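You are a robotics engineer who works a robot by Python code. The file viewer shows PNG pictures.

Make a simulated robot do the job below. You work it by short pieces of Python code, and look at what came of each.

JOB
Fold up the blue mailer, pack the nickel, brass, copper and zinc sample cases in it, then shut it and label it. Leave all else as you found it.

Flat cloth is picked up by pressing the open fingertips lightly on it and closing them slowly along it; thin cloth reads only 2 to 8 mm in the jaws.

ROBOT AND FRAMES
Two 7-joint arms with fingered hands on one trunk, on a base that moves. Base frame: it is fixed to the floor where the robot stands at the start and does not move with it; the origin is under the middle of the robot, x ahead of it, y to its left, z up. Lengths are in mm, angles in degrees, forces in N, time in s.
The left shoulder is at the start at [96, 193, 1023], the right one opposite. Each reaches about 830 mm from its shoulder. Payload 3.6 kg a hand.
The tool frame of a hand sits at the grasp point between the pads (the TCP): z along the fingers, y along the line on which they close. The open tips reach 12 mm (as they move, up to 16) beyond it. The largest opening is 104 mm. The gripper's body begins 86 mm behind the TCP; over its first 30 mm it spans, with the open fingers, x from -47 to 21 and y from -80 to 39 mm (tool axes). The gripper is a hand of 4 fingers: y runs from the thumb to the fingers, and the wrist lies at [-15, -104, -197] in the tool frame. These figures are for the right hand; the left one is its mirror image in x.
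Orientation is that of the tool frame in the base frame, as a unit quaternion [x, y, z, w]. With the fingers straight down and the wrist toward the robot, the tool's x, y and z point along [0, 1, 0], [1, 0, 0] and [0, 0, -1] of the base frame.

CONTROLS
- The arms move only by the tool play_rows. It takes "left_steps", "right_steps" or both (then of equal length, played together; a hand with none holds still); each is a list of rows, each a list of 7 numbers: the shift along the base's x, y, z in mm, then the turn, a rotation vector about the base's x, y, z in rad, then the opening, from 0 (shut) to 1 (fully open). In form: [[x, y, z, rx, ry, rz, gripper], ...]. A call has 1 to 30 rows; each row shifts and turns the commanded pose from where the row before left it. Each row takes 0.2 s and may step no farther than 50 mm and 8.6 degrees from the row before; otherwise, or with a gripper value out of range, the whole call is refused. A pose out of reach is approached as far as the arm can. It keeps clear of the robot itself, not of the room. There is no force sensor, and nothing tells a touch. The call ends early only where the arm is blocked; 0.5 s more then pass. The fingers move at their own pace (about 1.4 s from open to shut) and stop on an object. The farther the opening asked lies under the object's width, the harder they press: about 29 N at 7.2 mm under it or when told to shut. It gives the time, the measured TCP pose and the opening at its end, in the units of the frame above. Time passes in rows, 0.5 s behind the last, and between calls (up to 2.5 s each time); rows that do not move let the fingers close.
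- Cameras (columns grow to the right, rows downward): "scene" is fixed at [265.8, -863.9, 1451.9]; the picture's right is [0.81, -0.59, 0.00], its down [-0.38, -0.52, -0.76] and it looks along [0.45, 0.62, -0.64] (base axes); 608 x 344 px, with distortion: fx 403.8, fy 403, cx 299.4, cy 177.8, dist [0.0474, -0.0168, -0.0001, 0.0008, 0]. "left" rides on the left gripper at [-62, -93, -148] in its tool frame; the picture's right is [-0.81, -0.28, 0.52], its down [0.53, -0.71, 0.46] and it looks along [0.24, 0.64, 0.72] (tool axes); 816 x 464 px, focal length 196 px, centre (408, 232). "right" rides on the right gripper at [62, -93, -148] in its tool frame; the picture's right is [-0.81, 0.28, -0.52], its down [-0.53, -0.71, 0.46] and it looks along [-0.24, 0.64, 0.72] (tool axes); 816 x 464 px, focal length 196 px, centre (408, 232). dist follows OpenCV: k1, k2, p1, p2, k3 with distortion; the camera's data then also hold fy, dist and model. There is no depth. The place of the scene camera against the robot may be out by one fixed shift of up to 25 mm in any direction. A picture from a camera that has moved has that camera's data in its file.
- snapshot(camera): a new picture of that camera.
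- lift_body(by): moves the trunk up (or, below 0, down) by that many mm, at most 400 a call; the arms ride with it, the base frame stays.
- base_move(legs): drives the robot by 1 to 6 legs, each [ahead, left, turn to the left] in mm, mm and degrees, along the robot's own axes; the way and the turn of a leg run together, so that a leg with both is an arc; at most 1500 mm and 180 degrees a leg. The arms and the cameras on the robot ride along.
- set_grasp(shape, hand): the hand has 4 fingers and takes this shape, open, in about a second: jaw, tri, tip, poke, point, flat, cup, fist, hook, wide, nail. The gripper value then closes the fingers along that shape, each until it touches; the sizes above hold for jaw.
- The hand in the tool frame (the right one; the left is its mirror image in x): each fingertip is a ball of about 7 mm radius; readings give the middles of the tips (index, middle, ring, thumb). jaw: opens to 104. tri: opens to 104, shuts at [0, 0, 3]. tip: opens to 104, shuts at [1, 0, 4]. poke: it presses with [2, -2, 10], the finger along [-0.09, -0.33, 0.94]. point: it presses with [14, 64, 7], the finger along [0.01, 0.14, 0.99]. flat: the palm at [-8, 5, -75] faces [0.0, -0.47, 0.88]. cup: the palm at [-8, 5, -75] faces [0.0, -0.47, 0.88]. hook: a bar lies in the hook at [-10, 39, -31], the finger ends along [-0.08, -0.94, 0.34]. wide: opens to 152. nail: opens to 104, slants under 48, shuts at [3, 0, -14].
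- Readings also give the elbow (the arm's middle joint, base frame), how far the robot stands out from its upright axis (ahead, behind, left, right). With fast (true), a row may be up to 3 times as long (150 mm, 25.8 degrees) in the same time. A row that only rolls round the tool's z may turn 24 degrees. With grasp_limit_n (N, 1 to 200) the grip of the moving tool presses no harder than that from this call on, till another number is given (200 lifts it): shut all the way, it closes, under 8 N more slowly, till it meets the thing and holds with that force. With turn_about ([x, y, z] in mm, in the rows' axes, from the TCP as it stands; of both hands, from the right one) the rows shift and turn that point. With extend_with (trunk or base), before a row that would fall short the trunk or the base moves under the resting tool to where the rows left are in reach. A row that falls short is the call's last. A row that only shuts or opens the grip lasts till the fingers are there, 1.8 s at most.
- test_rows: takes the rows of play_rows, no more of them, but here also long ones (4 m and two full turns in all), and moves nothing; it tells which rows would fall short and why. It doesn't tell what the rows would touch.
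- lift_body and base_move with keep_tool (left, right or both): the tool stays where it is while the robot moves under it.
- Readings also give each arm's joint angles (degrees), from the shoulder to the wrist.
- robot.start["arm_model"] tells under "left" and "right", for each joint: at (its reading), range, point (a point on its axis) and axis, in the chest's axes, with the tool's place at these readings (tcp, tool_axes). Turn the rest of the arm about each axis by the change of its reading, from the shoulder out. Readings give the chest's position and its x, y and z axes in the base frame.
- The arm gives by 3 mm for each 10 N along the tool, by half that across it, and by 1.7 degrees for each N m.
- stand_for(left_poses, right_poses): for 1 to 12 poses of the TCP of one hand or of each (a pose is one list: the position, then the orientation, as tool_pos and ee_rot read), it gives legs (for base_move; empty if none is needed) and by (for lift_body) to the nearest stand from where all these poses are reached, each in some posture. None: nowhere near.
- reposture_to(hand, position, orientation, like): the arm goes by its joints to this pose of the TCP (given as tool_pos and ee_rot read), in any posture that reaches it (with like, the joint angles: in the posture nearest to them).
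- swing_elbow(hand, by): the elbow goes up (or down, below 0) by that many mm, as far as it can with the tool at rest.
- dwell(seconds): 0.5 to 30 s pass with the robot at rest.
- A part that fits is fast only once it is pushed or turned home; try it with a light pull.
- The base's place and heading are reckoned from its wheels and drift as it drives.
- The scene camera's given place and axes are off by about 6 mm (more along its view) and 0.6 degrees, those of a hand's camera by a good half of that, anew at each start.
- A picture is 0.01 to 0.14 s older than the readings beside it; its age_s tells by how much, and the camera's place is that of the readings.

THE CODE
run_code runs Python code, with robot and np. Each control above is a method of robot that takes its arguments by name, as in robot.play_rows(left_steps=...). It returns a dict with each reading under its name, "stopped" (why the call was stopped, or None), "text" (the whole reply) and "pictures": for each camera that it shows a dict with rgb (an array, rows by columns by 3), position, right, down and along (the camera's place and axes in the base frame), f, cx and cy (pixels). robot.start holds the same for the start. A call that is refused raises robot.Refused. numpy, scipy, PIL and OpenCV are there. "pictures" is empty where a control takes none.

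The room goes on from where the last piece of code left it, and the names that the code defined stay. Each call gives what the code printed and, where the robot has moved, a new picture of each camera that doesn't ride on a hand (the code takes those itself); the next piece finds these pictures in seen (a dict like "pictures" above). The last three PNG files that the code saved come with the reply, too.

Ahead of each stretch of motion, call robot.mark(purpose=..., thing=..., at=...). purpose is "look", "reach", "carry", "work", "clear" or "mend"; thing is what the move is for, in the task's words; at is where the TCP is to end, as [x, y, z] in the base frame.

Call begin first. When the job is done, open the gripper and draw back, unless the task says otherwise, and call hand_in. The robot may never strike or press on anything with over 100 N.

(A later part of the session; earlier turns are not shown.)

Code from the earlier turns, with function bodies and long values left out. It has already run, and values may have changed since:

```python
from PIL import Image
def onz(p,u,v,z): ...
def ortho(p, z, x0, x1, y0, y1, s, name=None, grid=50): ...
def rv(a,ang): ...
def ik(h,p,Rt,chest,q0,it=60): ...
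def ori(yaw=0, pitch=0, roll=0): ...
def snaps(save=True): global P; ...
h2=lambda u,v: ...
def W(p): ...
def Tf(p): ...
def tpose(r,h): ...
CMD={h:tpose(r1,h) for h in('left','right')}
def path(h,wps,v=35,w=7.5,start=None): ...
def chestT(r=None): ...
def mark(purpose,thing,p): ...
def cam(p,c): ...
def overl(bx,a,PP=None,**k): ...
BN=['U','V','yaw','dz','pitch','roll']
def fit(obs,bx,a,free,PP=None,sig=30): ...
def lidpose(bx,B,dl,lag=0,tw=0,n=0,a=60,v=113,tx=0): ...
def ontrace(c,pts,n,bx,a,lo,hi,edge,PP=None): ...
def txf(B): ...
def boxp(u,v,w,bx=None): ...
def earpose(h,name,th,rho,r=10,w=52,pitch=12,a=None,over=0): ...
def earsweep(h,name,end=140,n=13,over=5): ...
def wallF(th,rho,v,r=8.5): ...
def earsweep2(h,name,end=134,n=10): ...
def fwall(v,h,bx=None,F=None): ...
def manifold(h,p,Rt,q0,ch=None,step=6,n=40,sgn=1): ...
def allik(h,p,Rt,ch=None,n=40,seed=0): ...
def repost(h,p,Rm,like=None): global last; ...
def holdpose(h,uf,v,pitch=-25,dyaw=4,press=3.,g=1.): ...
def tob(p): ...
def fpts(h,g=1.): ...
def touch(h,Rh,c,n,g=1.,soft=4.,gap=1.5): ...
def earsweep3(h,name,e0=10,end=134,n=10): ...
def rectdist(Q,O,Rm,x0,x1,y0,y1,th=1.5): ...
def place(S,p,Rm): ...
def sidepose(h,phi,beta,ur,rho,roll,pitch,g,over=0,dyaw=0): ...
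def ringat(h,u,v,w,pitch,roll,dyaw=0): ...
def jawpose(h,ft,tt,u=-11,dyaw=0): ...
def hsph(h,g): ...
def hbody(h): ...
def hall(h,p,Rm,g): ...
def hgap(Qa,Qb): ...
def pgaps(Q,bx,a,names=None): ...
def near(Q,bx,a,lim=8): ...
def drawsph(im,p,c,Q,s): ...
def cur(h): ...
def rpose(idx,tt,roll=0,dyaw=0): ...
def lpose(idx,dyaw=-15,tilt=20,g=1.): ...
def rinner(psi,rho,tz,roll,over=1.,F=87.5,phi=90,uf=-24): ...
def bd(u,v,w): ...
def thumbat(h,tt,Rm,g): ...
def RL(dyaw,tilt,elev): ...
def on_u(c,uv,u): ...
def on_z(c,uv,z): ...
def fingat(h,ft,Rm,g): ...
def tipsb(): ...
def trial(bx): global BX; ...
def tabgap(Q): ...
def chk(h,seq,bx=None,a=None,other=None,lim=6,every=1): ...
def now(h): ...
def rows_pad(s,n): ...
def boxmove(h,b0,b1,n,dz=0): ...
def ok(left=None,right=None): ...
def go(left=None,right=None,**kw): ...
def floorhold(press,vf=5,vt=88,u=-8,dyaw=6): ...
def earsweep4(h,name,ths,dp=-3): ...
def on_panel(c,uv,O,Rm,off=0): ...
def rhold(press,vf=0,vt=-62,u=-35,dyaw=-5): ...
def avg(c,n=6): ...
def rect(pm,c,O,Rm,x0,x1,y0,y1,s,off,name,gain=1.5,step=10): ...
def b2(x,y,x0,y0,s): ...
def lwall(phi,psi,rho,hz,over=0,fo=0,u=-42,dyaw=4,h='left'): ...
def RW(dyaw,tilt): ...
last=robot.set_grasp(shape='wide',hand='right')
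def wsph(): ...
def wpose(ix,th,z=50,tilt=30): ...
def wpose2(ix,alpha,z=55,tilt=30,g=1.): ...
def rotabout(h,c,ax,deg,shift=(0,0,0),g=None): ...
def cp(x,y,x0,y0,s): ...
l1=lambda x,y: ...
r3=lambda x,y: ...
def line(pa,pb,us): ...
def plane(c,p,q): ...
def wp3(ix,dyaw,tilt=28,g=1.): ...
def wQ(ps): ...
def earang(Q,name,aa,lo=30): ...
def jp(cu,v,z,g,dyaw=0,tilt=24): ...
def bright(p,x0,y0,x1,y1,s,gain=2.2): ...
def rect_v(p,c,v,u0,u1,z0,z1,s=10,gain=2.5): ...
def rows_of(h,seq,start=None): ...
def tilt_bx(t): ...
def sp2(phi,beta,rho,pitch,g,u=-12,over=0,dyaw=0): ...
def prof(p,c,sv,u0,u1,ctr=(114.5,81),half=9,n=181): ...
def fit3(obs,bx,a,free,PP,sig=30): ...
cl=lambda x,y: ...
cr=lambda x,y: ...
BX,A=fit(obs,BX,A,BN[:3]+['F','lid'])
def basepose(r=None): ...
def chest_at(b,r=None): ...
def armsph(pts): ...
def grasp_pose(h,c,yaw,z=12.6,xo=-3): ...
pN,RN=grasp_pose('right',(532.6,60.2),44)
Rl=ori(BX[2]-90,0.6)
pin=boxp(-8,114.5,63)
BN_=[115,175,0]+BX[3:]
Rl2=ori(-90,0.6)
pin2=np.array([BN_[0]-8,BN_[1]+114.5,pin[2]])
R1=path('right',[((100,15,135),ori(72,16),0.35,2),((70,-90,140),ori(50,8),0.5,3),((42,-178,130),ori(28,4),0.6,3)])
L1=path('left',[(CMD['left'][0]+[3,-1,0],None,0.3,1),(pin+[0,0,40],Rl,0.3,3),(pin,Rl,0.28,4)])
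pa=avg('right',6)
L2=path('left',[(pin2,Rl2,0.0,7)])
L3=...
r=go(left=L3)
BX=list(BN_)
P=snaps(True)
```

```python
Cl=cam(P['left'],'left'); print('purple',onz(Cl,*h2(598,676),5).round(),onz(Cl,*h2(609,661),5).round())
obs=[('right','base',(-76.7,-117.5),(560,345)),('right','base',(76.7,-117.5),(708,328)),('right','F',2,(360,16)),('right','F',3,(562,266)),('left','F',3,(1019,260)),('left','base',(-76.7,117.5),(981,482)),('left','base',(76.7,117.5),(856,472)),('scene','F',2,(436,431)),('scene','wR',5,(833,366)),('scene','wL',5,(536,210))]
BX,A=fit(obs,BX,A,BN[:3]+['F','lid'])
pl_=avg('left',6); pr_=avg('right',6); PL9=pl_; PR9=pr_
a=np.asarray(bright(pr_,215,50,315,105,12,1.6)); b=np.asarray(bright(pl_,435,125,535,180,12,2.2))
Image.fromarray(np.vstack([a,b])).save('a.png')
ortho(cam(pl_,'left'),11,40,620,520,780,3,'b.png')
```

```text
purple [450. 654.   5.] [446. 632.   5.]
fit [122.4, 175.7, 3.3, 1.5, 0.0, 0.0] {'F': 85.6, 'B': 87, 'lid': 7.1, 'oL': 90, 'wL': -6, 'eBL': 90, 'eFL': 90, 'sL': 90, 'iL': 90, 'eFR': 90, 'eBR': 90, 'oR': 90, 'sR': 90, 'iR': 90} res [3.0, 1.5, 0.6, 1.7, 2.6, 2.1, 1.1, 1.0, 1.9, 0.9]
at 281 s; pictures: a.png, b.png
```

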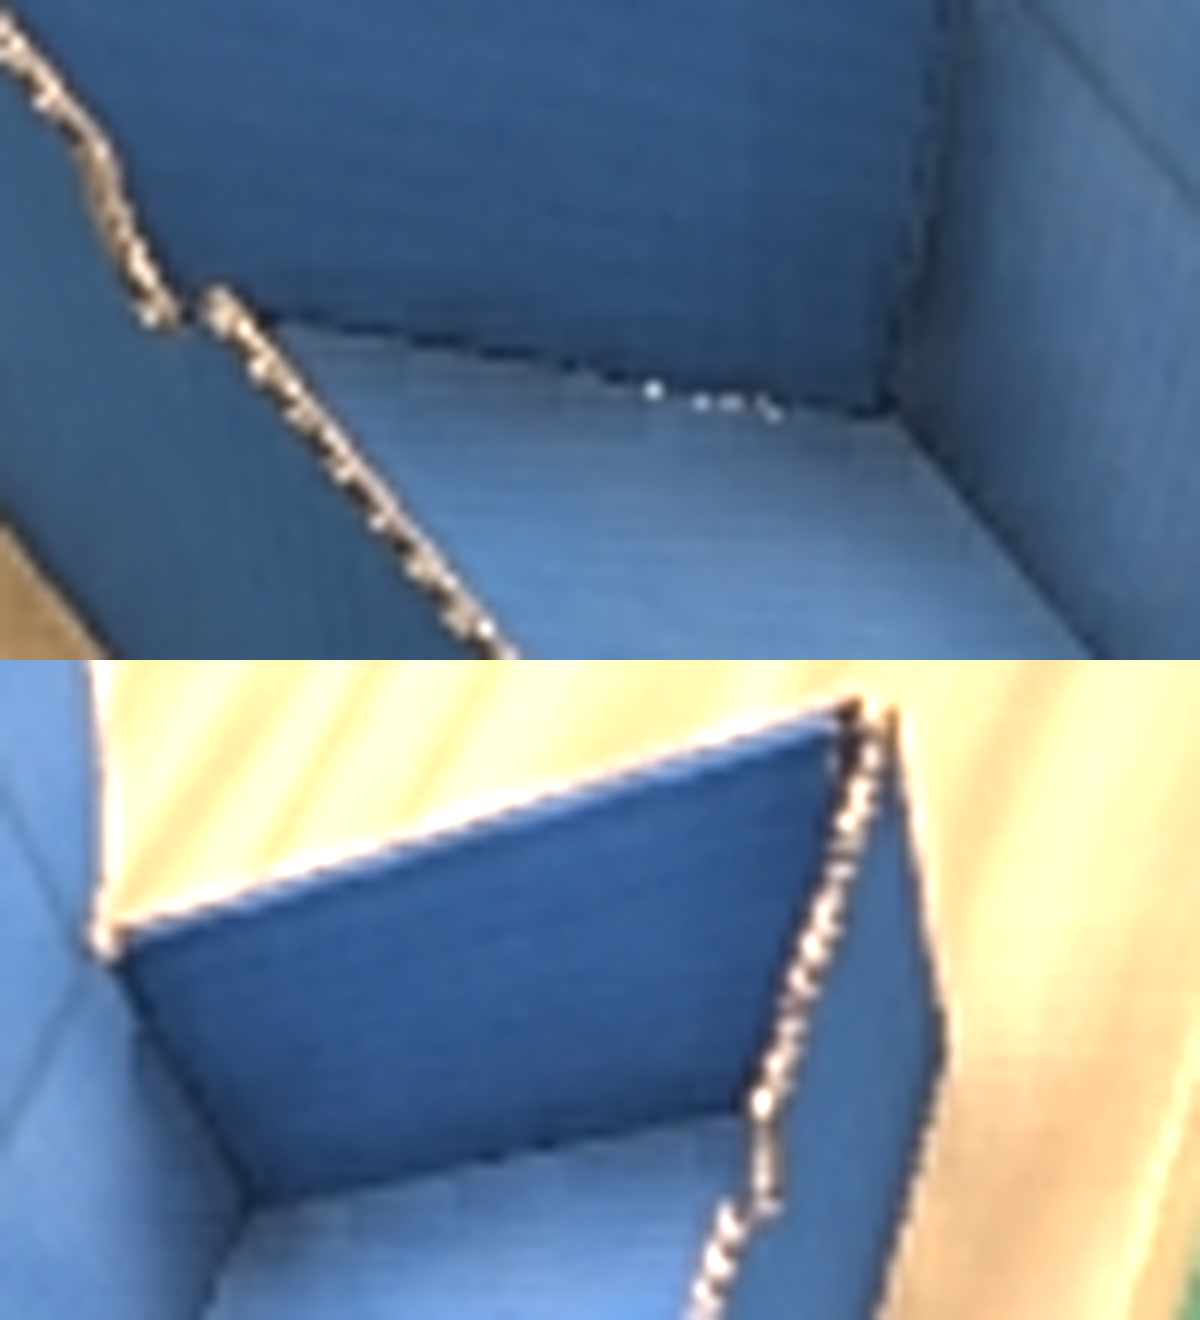

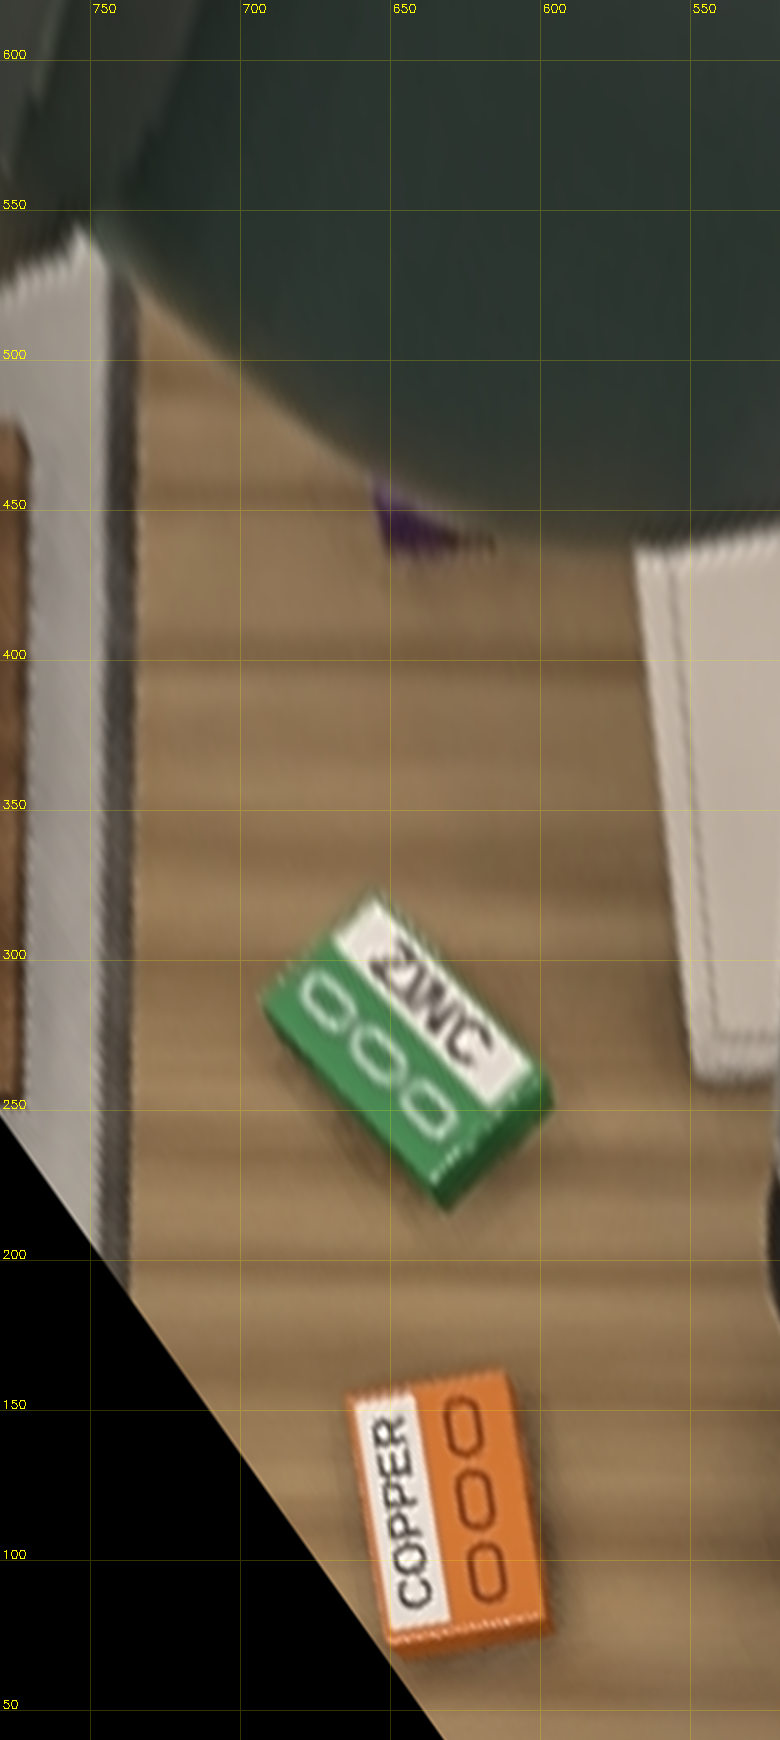

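```python
def drive(legs,**kw):
    global last
    r=robot.base_move(legs=[[float(x) for x in l] for l in legs],**kw); last=r
    for h in('left','right'): CMD[h]=tpose(r,h)
    print('stopped',r['stopped'],'base',basepose().round(1),'t',r['clock'],[ (h,CMD[h][0].round(1)) for h in CMD]); return r
b0=basepose()
mark('reach','nickel sample case',pN)
r=drive([[291,-58,16.25]])
b1=basepose(); print('disp in old axes',(rv([0,0,1],-b0[2])@[*(b1-b0)[:2],0]).round(1))
print(r['text'])
P=snaps(True); P10=P
```

```text
stopped stopped in leg 1: the robot was blocked (the scanner: something stands in the base's way); the commanded pose is now the measured one base [-383.4  119.2    2.7] t 285.2 [('left', array([ 62. , 467.2, 202.1])), ('right', array([ 133.1, -158.9,  129.5]))]
disp in old axes [ 68.2 -11.8   0. ]
clock: 285.2
left_tool_pos: [436.0, 186.2, 1001.5]
left_ee_rot: [0.875, 0.478, 0.036, 0.066]
left_gripper_width: 61.9
left_shape: jaw
left_fingertips: [[-5.9, 38.9, 3.7], [11.1, 39.3, 3.8], [27.8, 38.9, -0.1], [-0.3, -38.8, 2.6]]
left_joint angles: [115.9, 87.9, -101.0, 108.1, -67.2, 42.2, 143.7]
left_elbow: [45.9, 284.5, 1221.4]
right_tool_pos: [600.5, -422.1, 928.9]
right_ee_rot: [0.415, 0.909, 0.032, 0.015]
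right_gripper_width: 63.4
right_shape: wide
right_fingertips: [[6.1, 38.2, 4.1], [-11.0, 37.8, 3.2], [-28.2, 38.4, -0.7], [-0.1, -39.4, 2.8]]
right_joint angles: [45.9, 65.8, -26.3, 106.6, 71.1, -53.9, -4.4]
right_elbow: [276.7, -662.8, 1105.1]
trunk travel left (down, up): [-452.0, 84.0]
robot x, y, heading: [48.0, -224.8, 11.4]
stands out: [573.0, 260.0, 567.0, 547.0]
chest position: [87.8, -218.5, 1231.2]
chest axes: [[0.9029, 0.1813, -0.3897], [-0.1969, 0.9804, 0.0], [0.382, 0.0767, 0.921]]
stopped in leg 1: the robot was blocked (the scanner: something stands in the base's way); the commanded pose is now the measured one
at 285 s; pictures: scene, s.png, l.png, r.png
```

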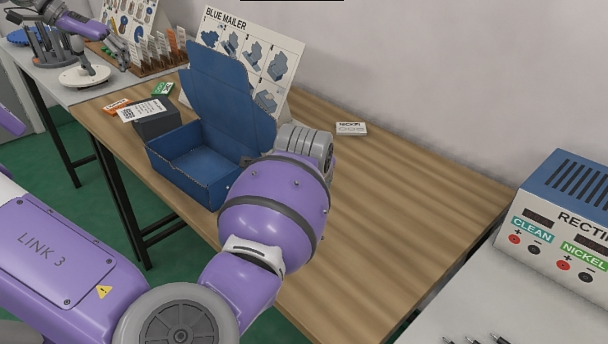

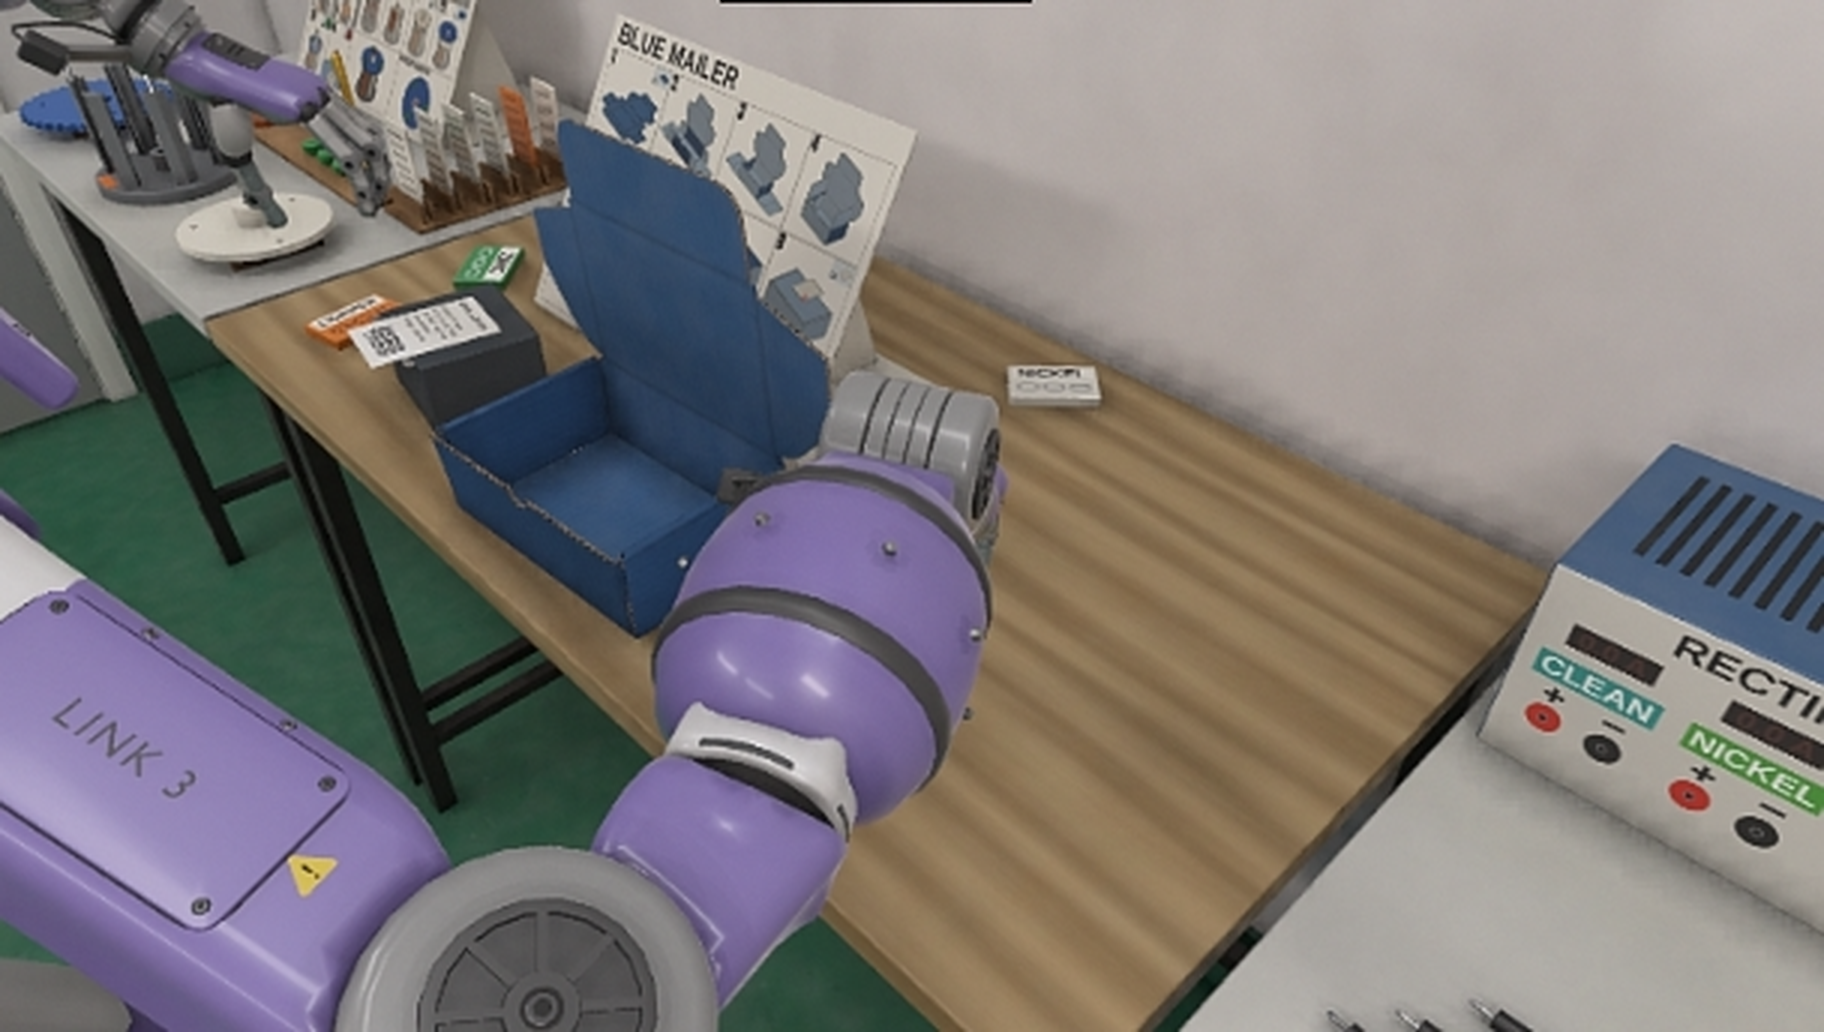

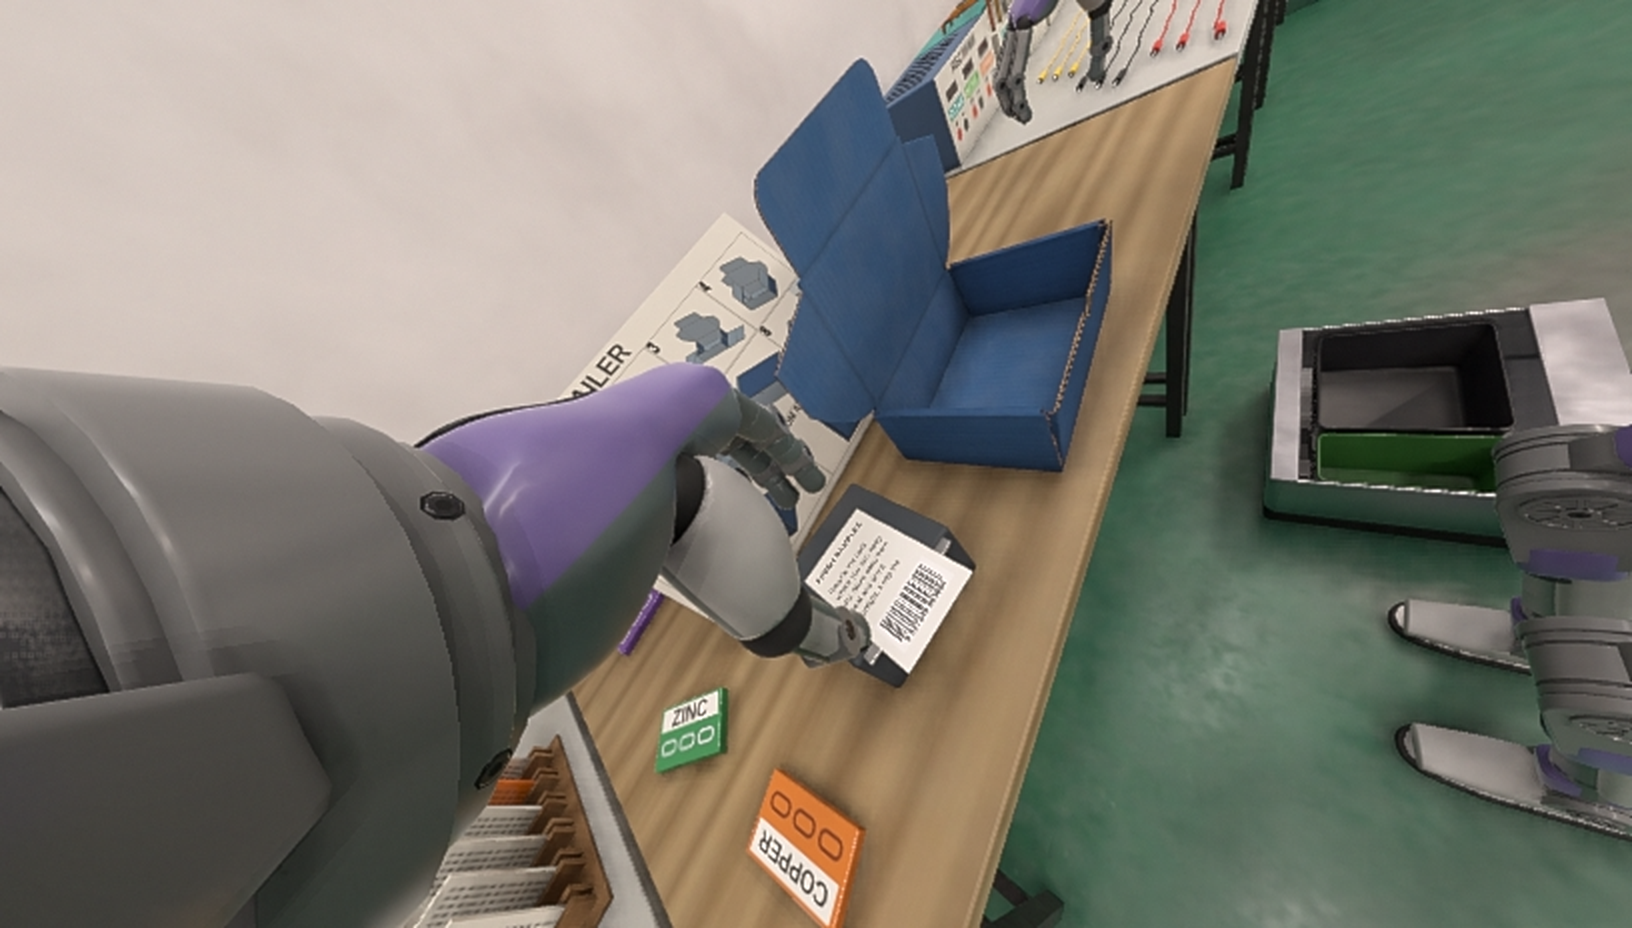

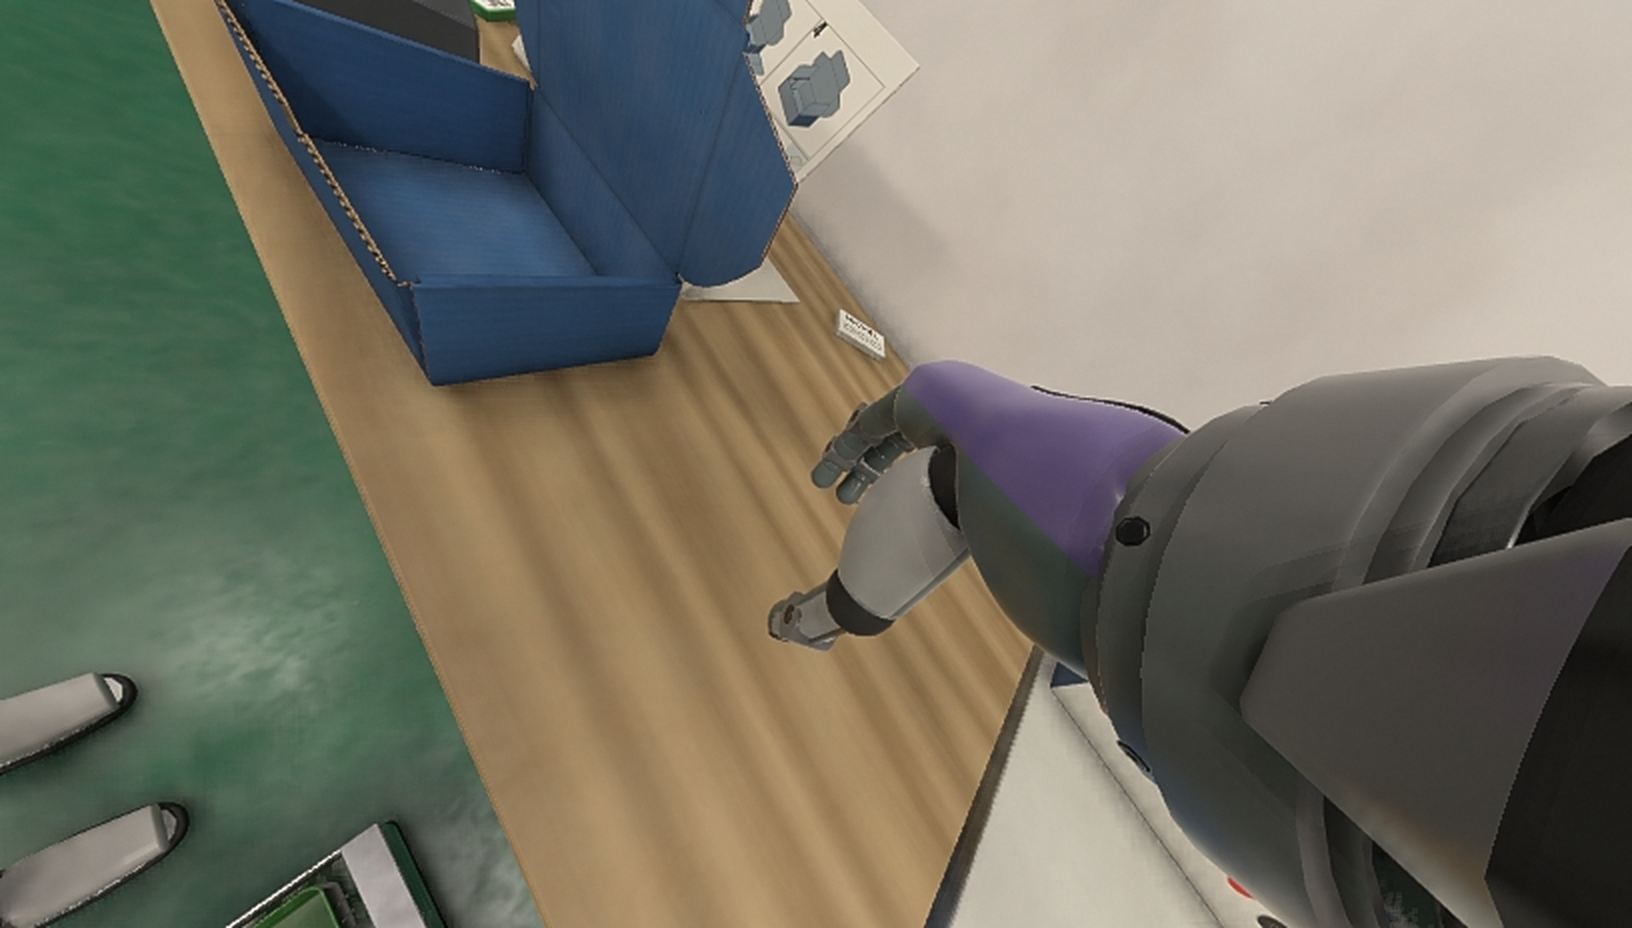

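```python
mark('reach','nickel sample case',pN)
r=drive([[60,35,0],[165,-20,12]])
P=snaps(True); P11=P
print(r['right_joint angles'],Tf(r['right_elbow']).round())
```

```text
stopped None base [-159.3  160.1   14.5] t 287.6 [('left', array([202.5, 594.9, 200.8])), ('right', array([402.3,  -1.9, 129.8]))]
[45.9, 65.8, -26.3, 106.7, 71.1, -53.9, -4.4] [  91. -259.  307.]
at 288 s; pictures: scene, s.png, l.png, r.png
```

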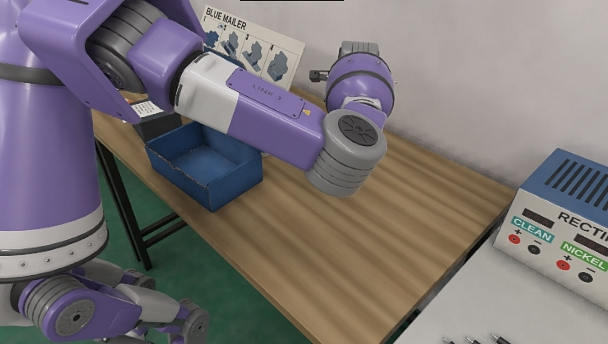

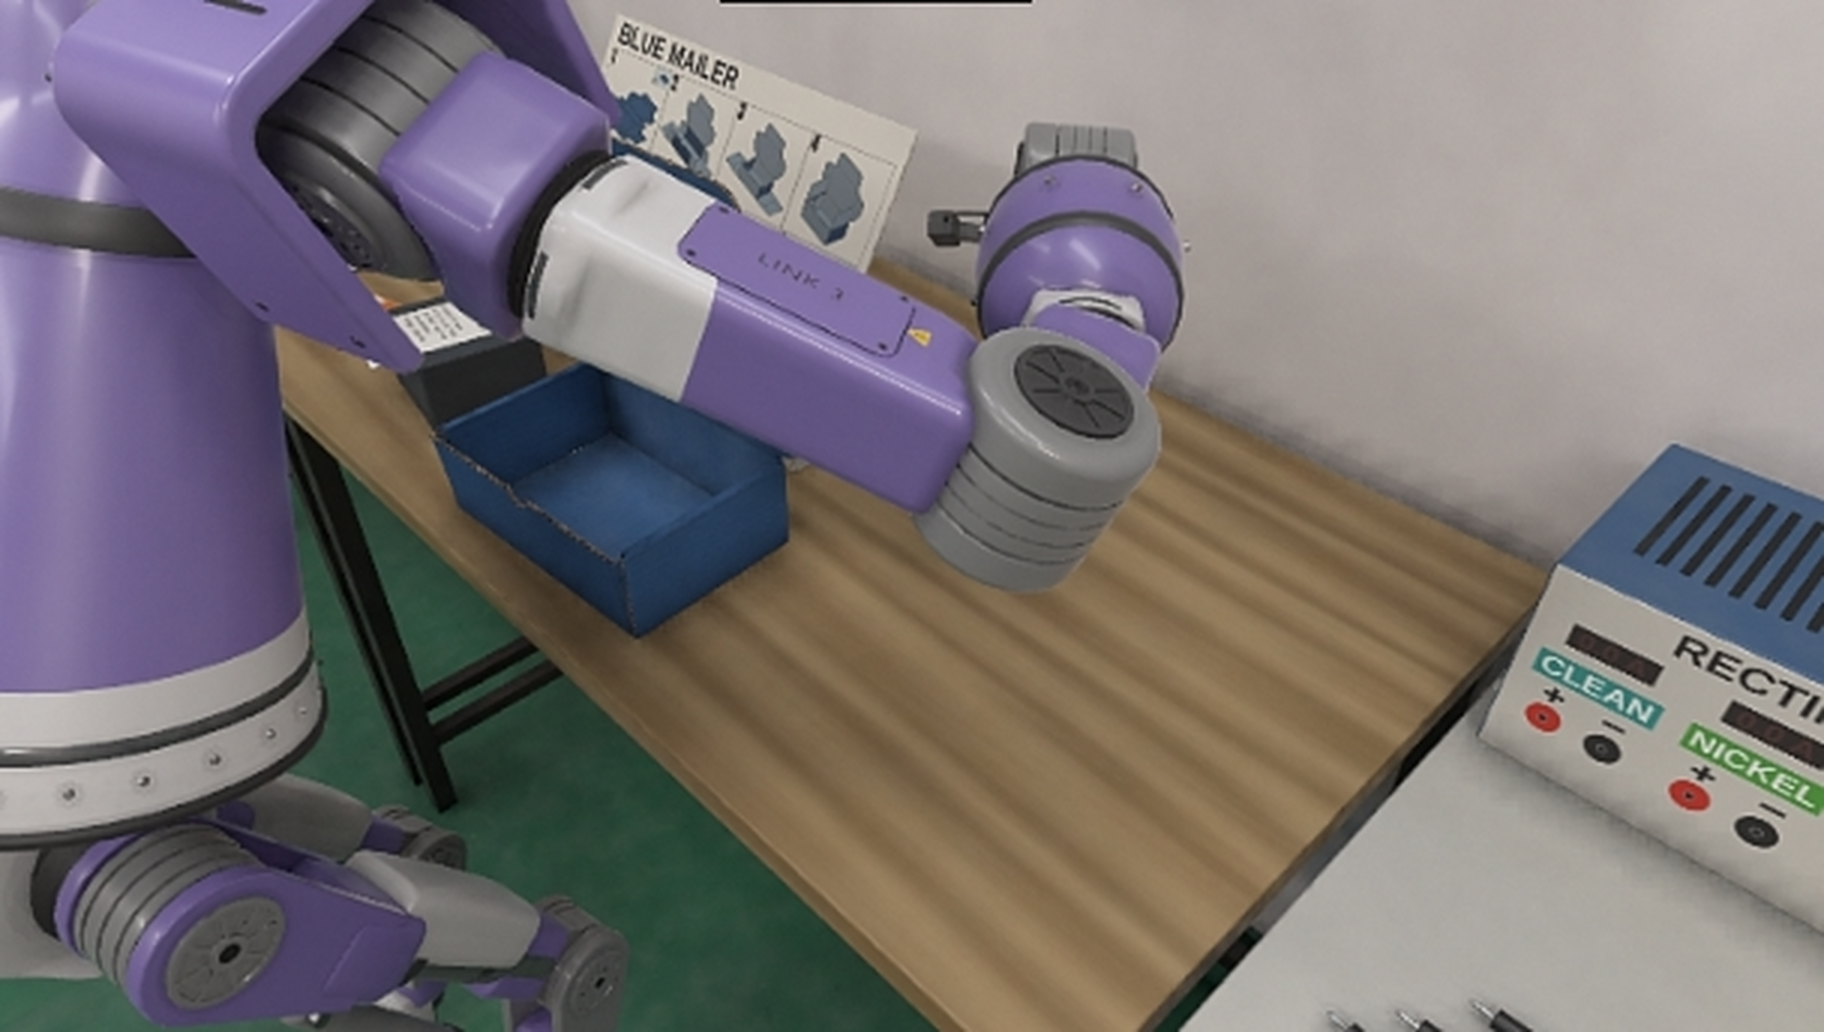

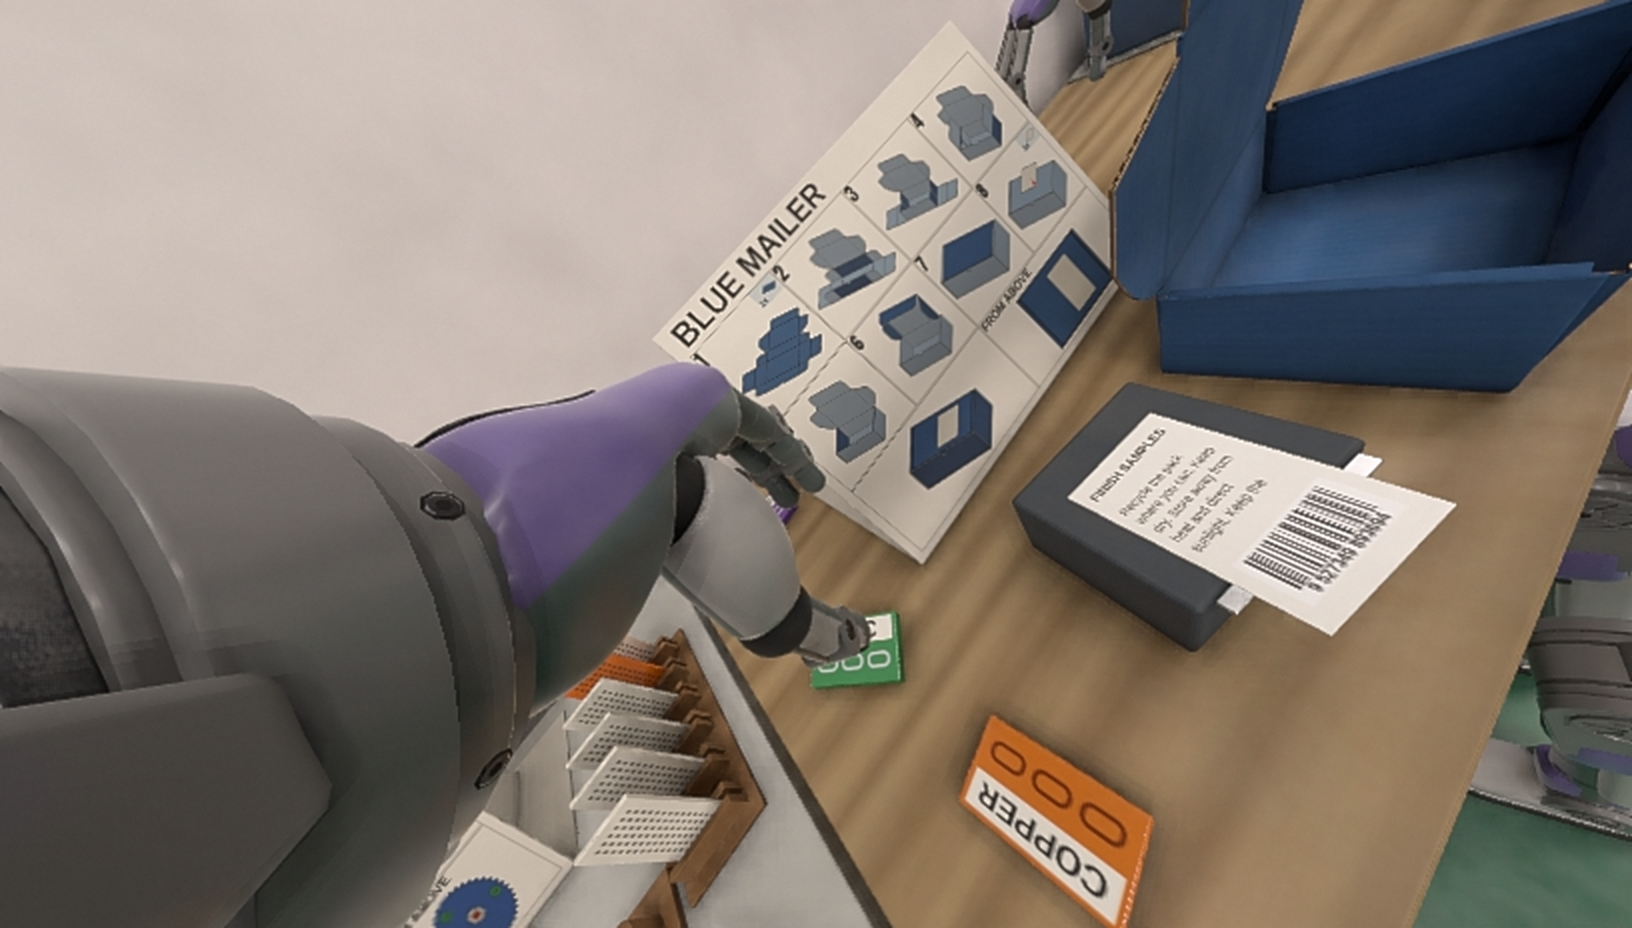

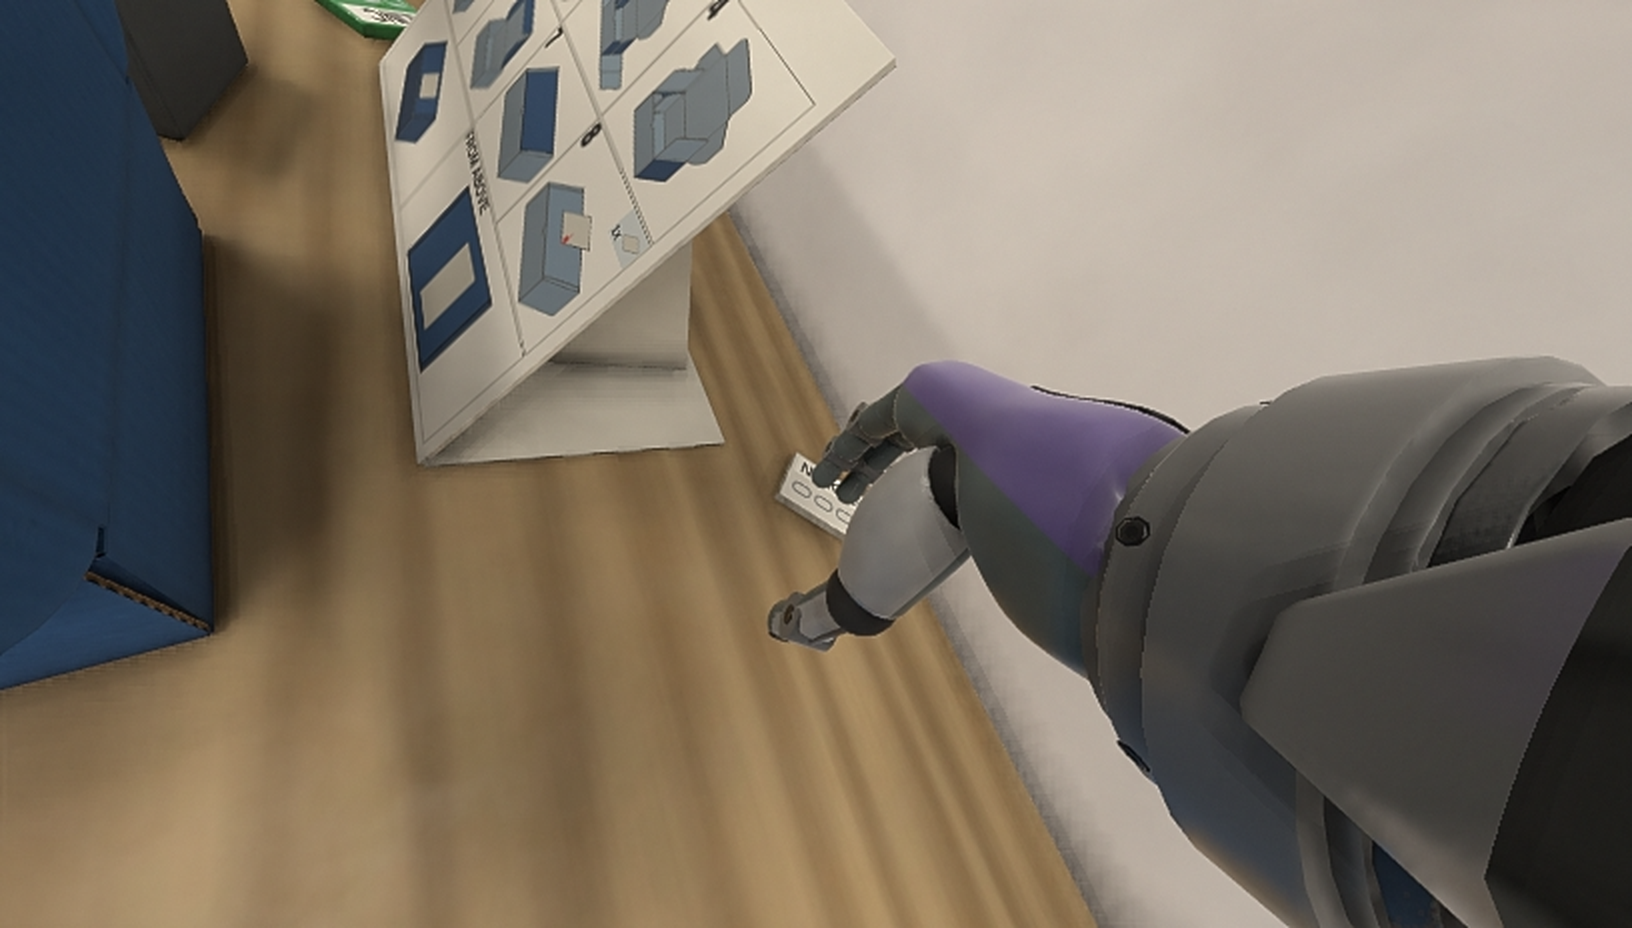

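```python
PL11=avg('left',6); PR11=avg('right',6)
Cr=cam(PR11,'right'); Cl=cam(PL11,'left')
for nm,uv,z in [('cardBR(273,135)',(421,466),0.6),('foot(457,134)',(724,444),1.5),('nick top (483,71)',(779,494),11),('nick top (523,110.5)',(797,453),11),('nick bottom',(775,501),0.6),('box BR',(211,634),0.6)]: print(nm,onz(Cr,*h2(*uv),z).round(1))
print('box BR model',boxp(76.7+1.5,-119,0).round(1))
for nm,uv,z in [('cardBL(271,549)',(922,564),0.6),('zinc (285,692)',(811,684),11),('zinc (224,636)',(898,677),11),('cop (164,611)',(991,717),11),('cop(156,665)',(961,799),11),('cop (82,598)',(1150,815),11),('box BL',(1163,372),0.6),('box FL',(1516,391),0.6)]: print(nm,onz(Cl,*h2(*uv),z).round(1))
print('box BL,FL model',boxp(78.2,119,0).round(1),boxp(-78.2,119,0).round(1))
ortho(Cr,11,420,620,-30,170,5,'a.png')
ortho(cam(P10['left'],'left'),11,380,600,500,740,4,'b.png')
```

```text
cardBR(273,135) [267.3 135.5   0.6]
foot(457,134) [458.6 131.9   1.5]
nick top (483,71) [485.2  71.5  11. ]
nick top (523,110.5) [525.  109.2  11. ]
nick bottom [486.   69.7   0.6]
box BR [202.1  65.4   0.6]
box BR model [207.3  61.4   0. ]
cardBL(271,549) [273.8 551.    0.6]
zinc (285,692) [288.9 694.6  11. ]
zinc (224,636) [228.9 638.1  11. ]
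cop (164,611) [162.8 614.5  11. ]
cop(156,665) [153.5 664.8  11. ]
cop (82,598) [ 82.2 599.4  11. ]
box BL [191.2 298.1   0.6]
box FL [ 35.4 288.7   0.6]
box BL,FL model [193.6 299.    0. ] [ 37.5 290.    0. ]
at 288 s; pictures: a.png, b.png
```

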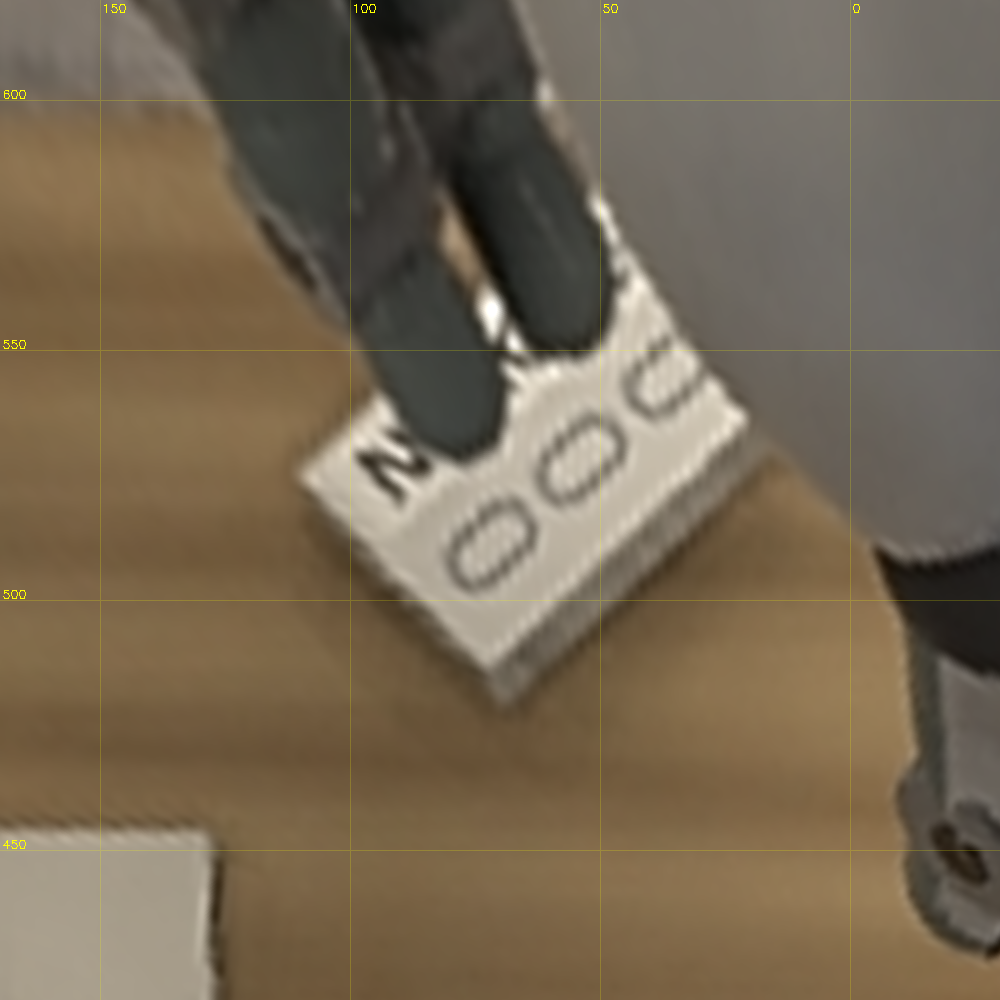

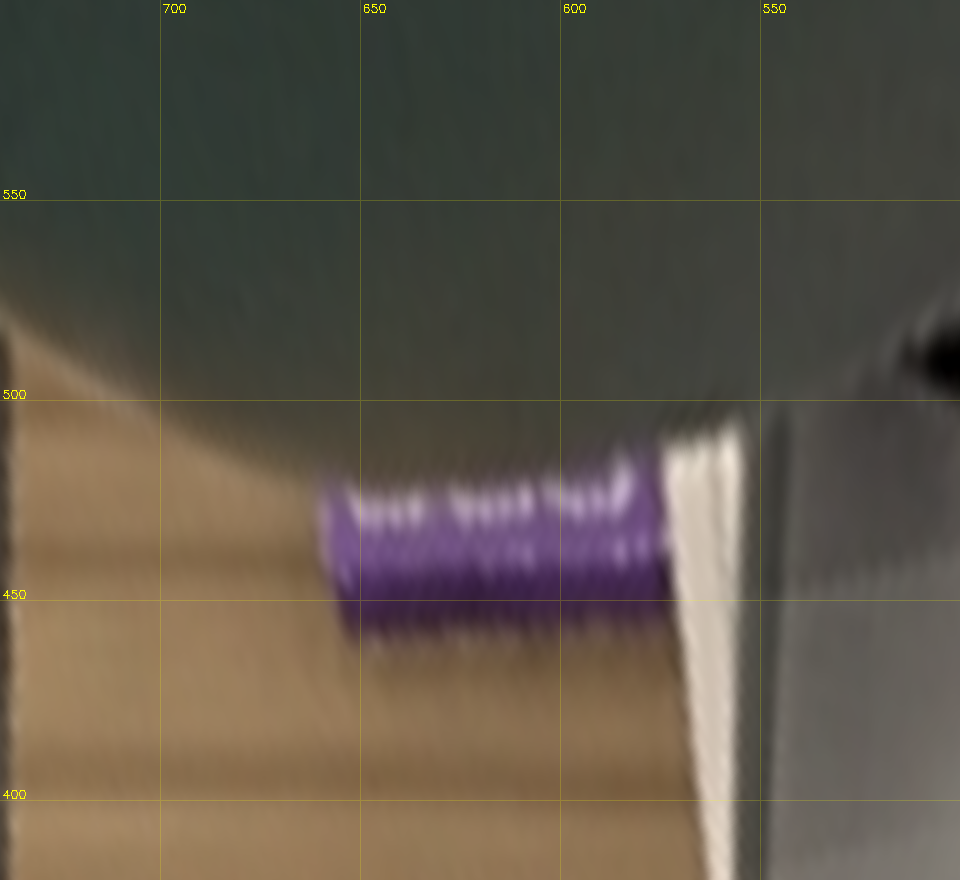

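```python
for uv in [(735,218),(830,415),(1000,745),(1095,925)]: print('wall foot',onz(Cr,*h2(*uv),0.6).round())
def cardgap(Q):
    # leaning card + foot + prop, as point-to-rectangle distances
    def rect(o,e1,l1,e2,l2):
        d=Q[:,:3]-o; a=np.clip(d@e1,0,l1); b=np.clip(d@e2,0,l2); return (np.linalg.norm(d-np.outer(a,e1)-np.outer(b,e2),axis=1)-Q[:,3]).min()
    e=np.array([149,0,262.]); L=np.linalg.norm(e)
    return round(min(rect(np.array([270,133,0.]),np.array([0,1,0.]),419,e/L,L),rect(np.array([270,133,2.]),np.array([0,1,0.]),419,np.array([1,0,0.]),188))-2,1)
def boxgap(Q,lo,hi):
    d=np.maximum(np.maximum(np.array(lo)-Q[:,:3],Q[:,:3]-np.array(hi)),0); return round((np.linalg.norm(d,axis=1)-Q[:,3]).min(),1)
def full(h,seq,bx=None,a=None,every=1,lim=30,q=None,ch=None,extra=None):
    bx=bx or BX; a=a or A; q=np.array(last[h+'_joint angles']) if q is None else q; ch=chestT() if ch is None else ch
    for i,(p,Rm,g) in enumerate(seq):
        q,e,er,mg,pts=ik(h,p,Rm,ch,q,it=16)
        if i%every and i!=len(seq)-1: continue
        Q=hall(h,p,Rm,g); Aq=armsph(pts); d={}
        if extra is not None: Q=np.vstack([Q,place(extra,p,Rm)])
        n=near(Q,bx,a,lim)
        if n: k=min(n,key=n.get); d['hand-'+k]=float(n[k])
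        n=near(Aq,bx,a,lim+20)
        if n: k=min(n,key=n.get); d['arm-'+k]=float(n[k])
        for nm,v in (('card',cardgap(Q)),('armcard',cardgap(Aq)),('wall',round(607-(Q[:,0]+Q[:,3]).max(),1)),('disp',boxgap(np.vstack([Q,Aq]),(30,396,0),(192,522,72))),('rack',boxgap(np.vstack([Q,Aq]),(240,765,0),(500,900,130))),('tab',round(tabgap(Q),1))):
            if v<lim: d[nm]=float(v)
        print('  ',h[0],i,p.round().astype(int).tolist(),q.round().astype(int).tolist(),'e',round(e),round(er),'mg',round(mg),'el',pts[3].round().astype(int).tolist(),d)
    return q
pN,RN=grasp_pose('right',(535,61),44.5,xo=-11)
R1=path('right',[(pN+[-28,-14,62],RN,0.70,4),(pN+[0,0,24],RN,0.70,2)])
R2=path('right',[(pN,RN,0.70,2)],start=R1[-1])
full('right',R1+R2); ok(right=R1+R2)
```

```text
wall foot [621. 511.   1.]
wall foot [607. 159.   1.]
wall foot [ 607. -198.    1.]
wall foot [ 609. -330.    1.]
   r 0 [432, 16, 118] [53, 59, -31, 99, 69, -58, -7] e 0 0 mg 45 el [117, -232, 284] {}
   r 1 [458, 31, 105] [59, 53, -34, 91, 67, -59, -10] e 0 0 mg 53 el [140, -204, 274] {}
   r 2 [480, 44, 90] [64, 47, -38, 83, 66, -59, -13] e 0 0 mg 56 el [159, -179, 269] {}
   r 3 [499, 55, 75] [68, 43, -40, 74, 65, -59, -16] e 0 0 mg 56 el [174, -155, 266] {}
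   r 4 [515, 63, 57] [70, 39, -41, 67, 66, -56, -20] e 0 0 mg 59 el [185, -134, 264] {'wall': 24.8}
   r 5 [527, 69, 37] [71, 35, -42, 59, 66, -54, -25] e 0 0 mg 57 el [192, -113, 261] {'wall': 12.4, 'tab': 25.0}
   r 6 [527, 69, 25] [71, 34, -42, 57, 67, -52, -27] e 0 0 mg 55 el [192, -109, 257] {'wall': 12.4, 'tab': 13.0}
   r 7 [527, 69, 13] [70, 33, -42, 54, 67, -51, -28] e 0 0 mg 52 el [191, -104, 254] {'wall': 12.4, 'tab': 1.0}
at 288 s; pictures: scene
```

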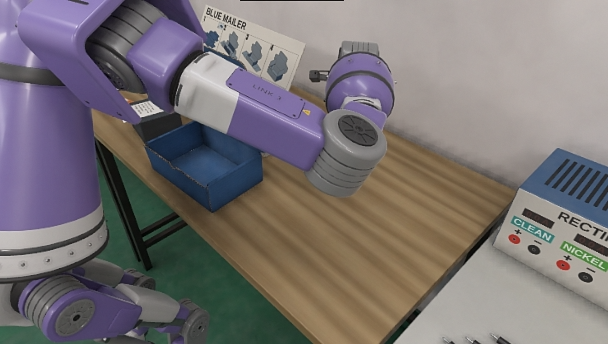

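```python
mark('reach','nickel sample case',pN)
r=go(right=R1,grasp_limit_n=12)
print(r['right_joint angles'],Tf(r['right_elbow']).round())
P=snaps(True)
Cr=cam(P['right'],'right')
ortho(Cr,11.5,450,620,-20,150,6,'a.png')
print(tpose(r,'right')[0].round(1))
```

```text
left err [-0.4 -0.2  0.5] w 61.9 [[133.4, 387.7, 203.4], [143.0, 401.8, 203.4], [151.1, 416.4, 207.2], [71.6, 434.0, 193.0]]
  right err [1.5 1.3 1.2] w 75.5 [[428.5, -95.9, 33.8], [439.9, -108.9, 33.8], [450.4, -122.1, 37.4], [366.7, -158.0, 33.0]]
  t 289.4 None []
[70.1, 33.1, -38.1, 57.9, 63.2, -55.5, -26.1] [ 190. -108.  256.]
[528.7  70.2  37.8]
at 289 s; pictures: scene, l.png, r.png, a.png
```

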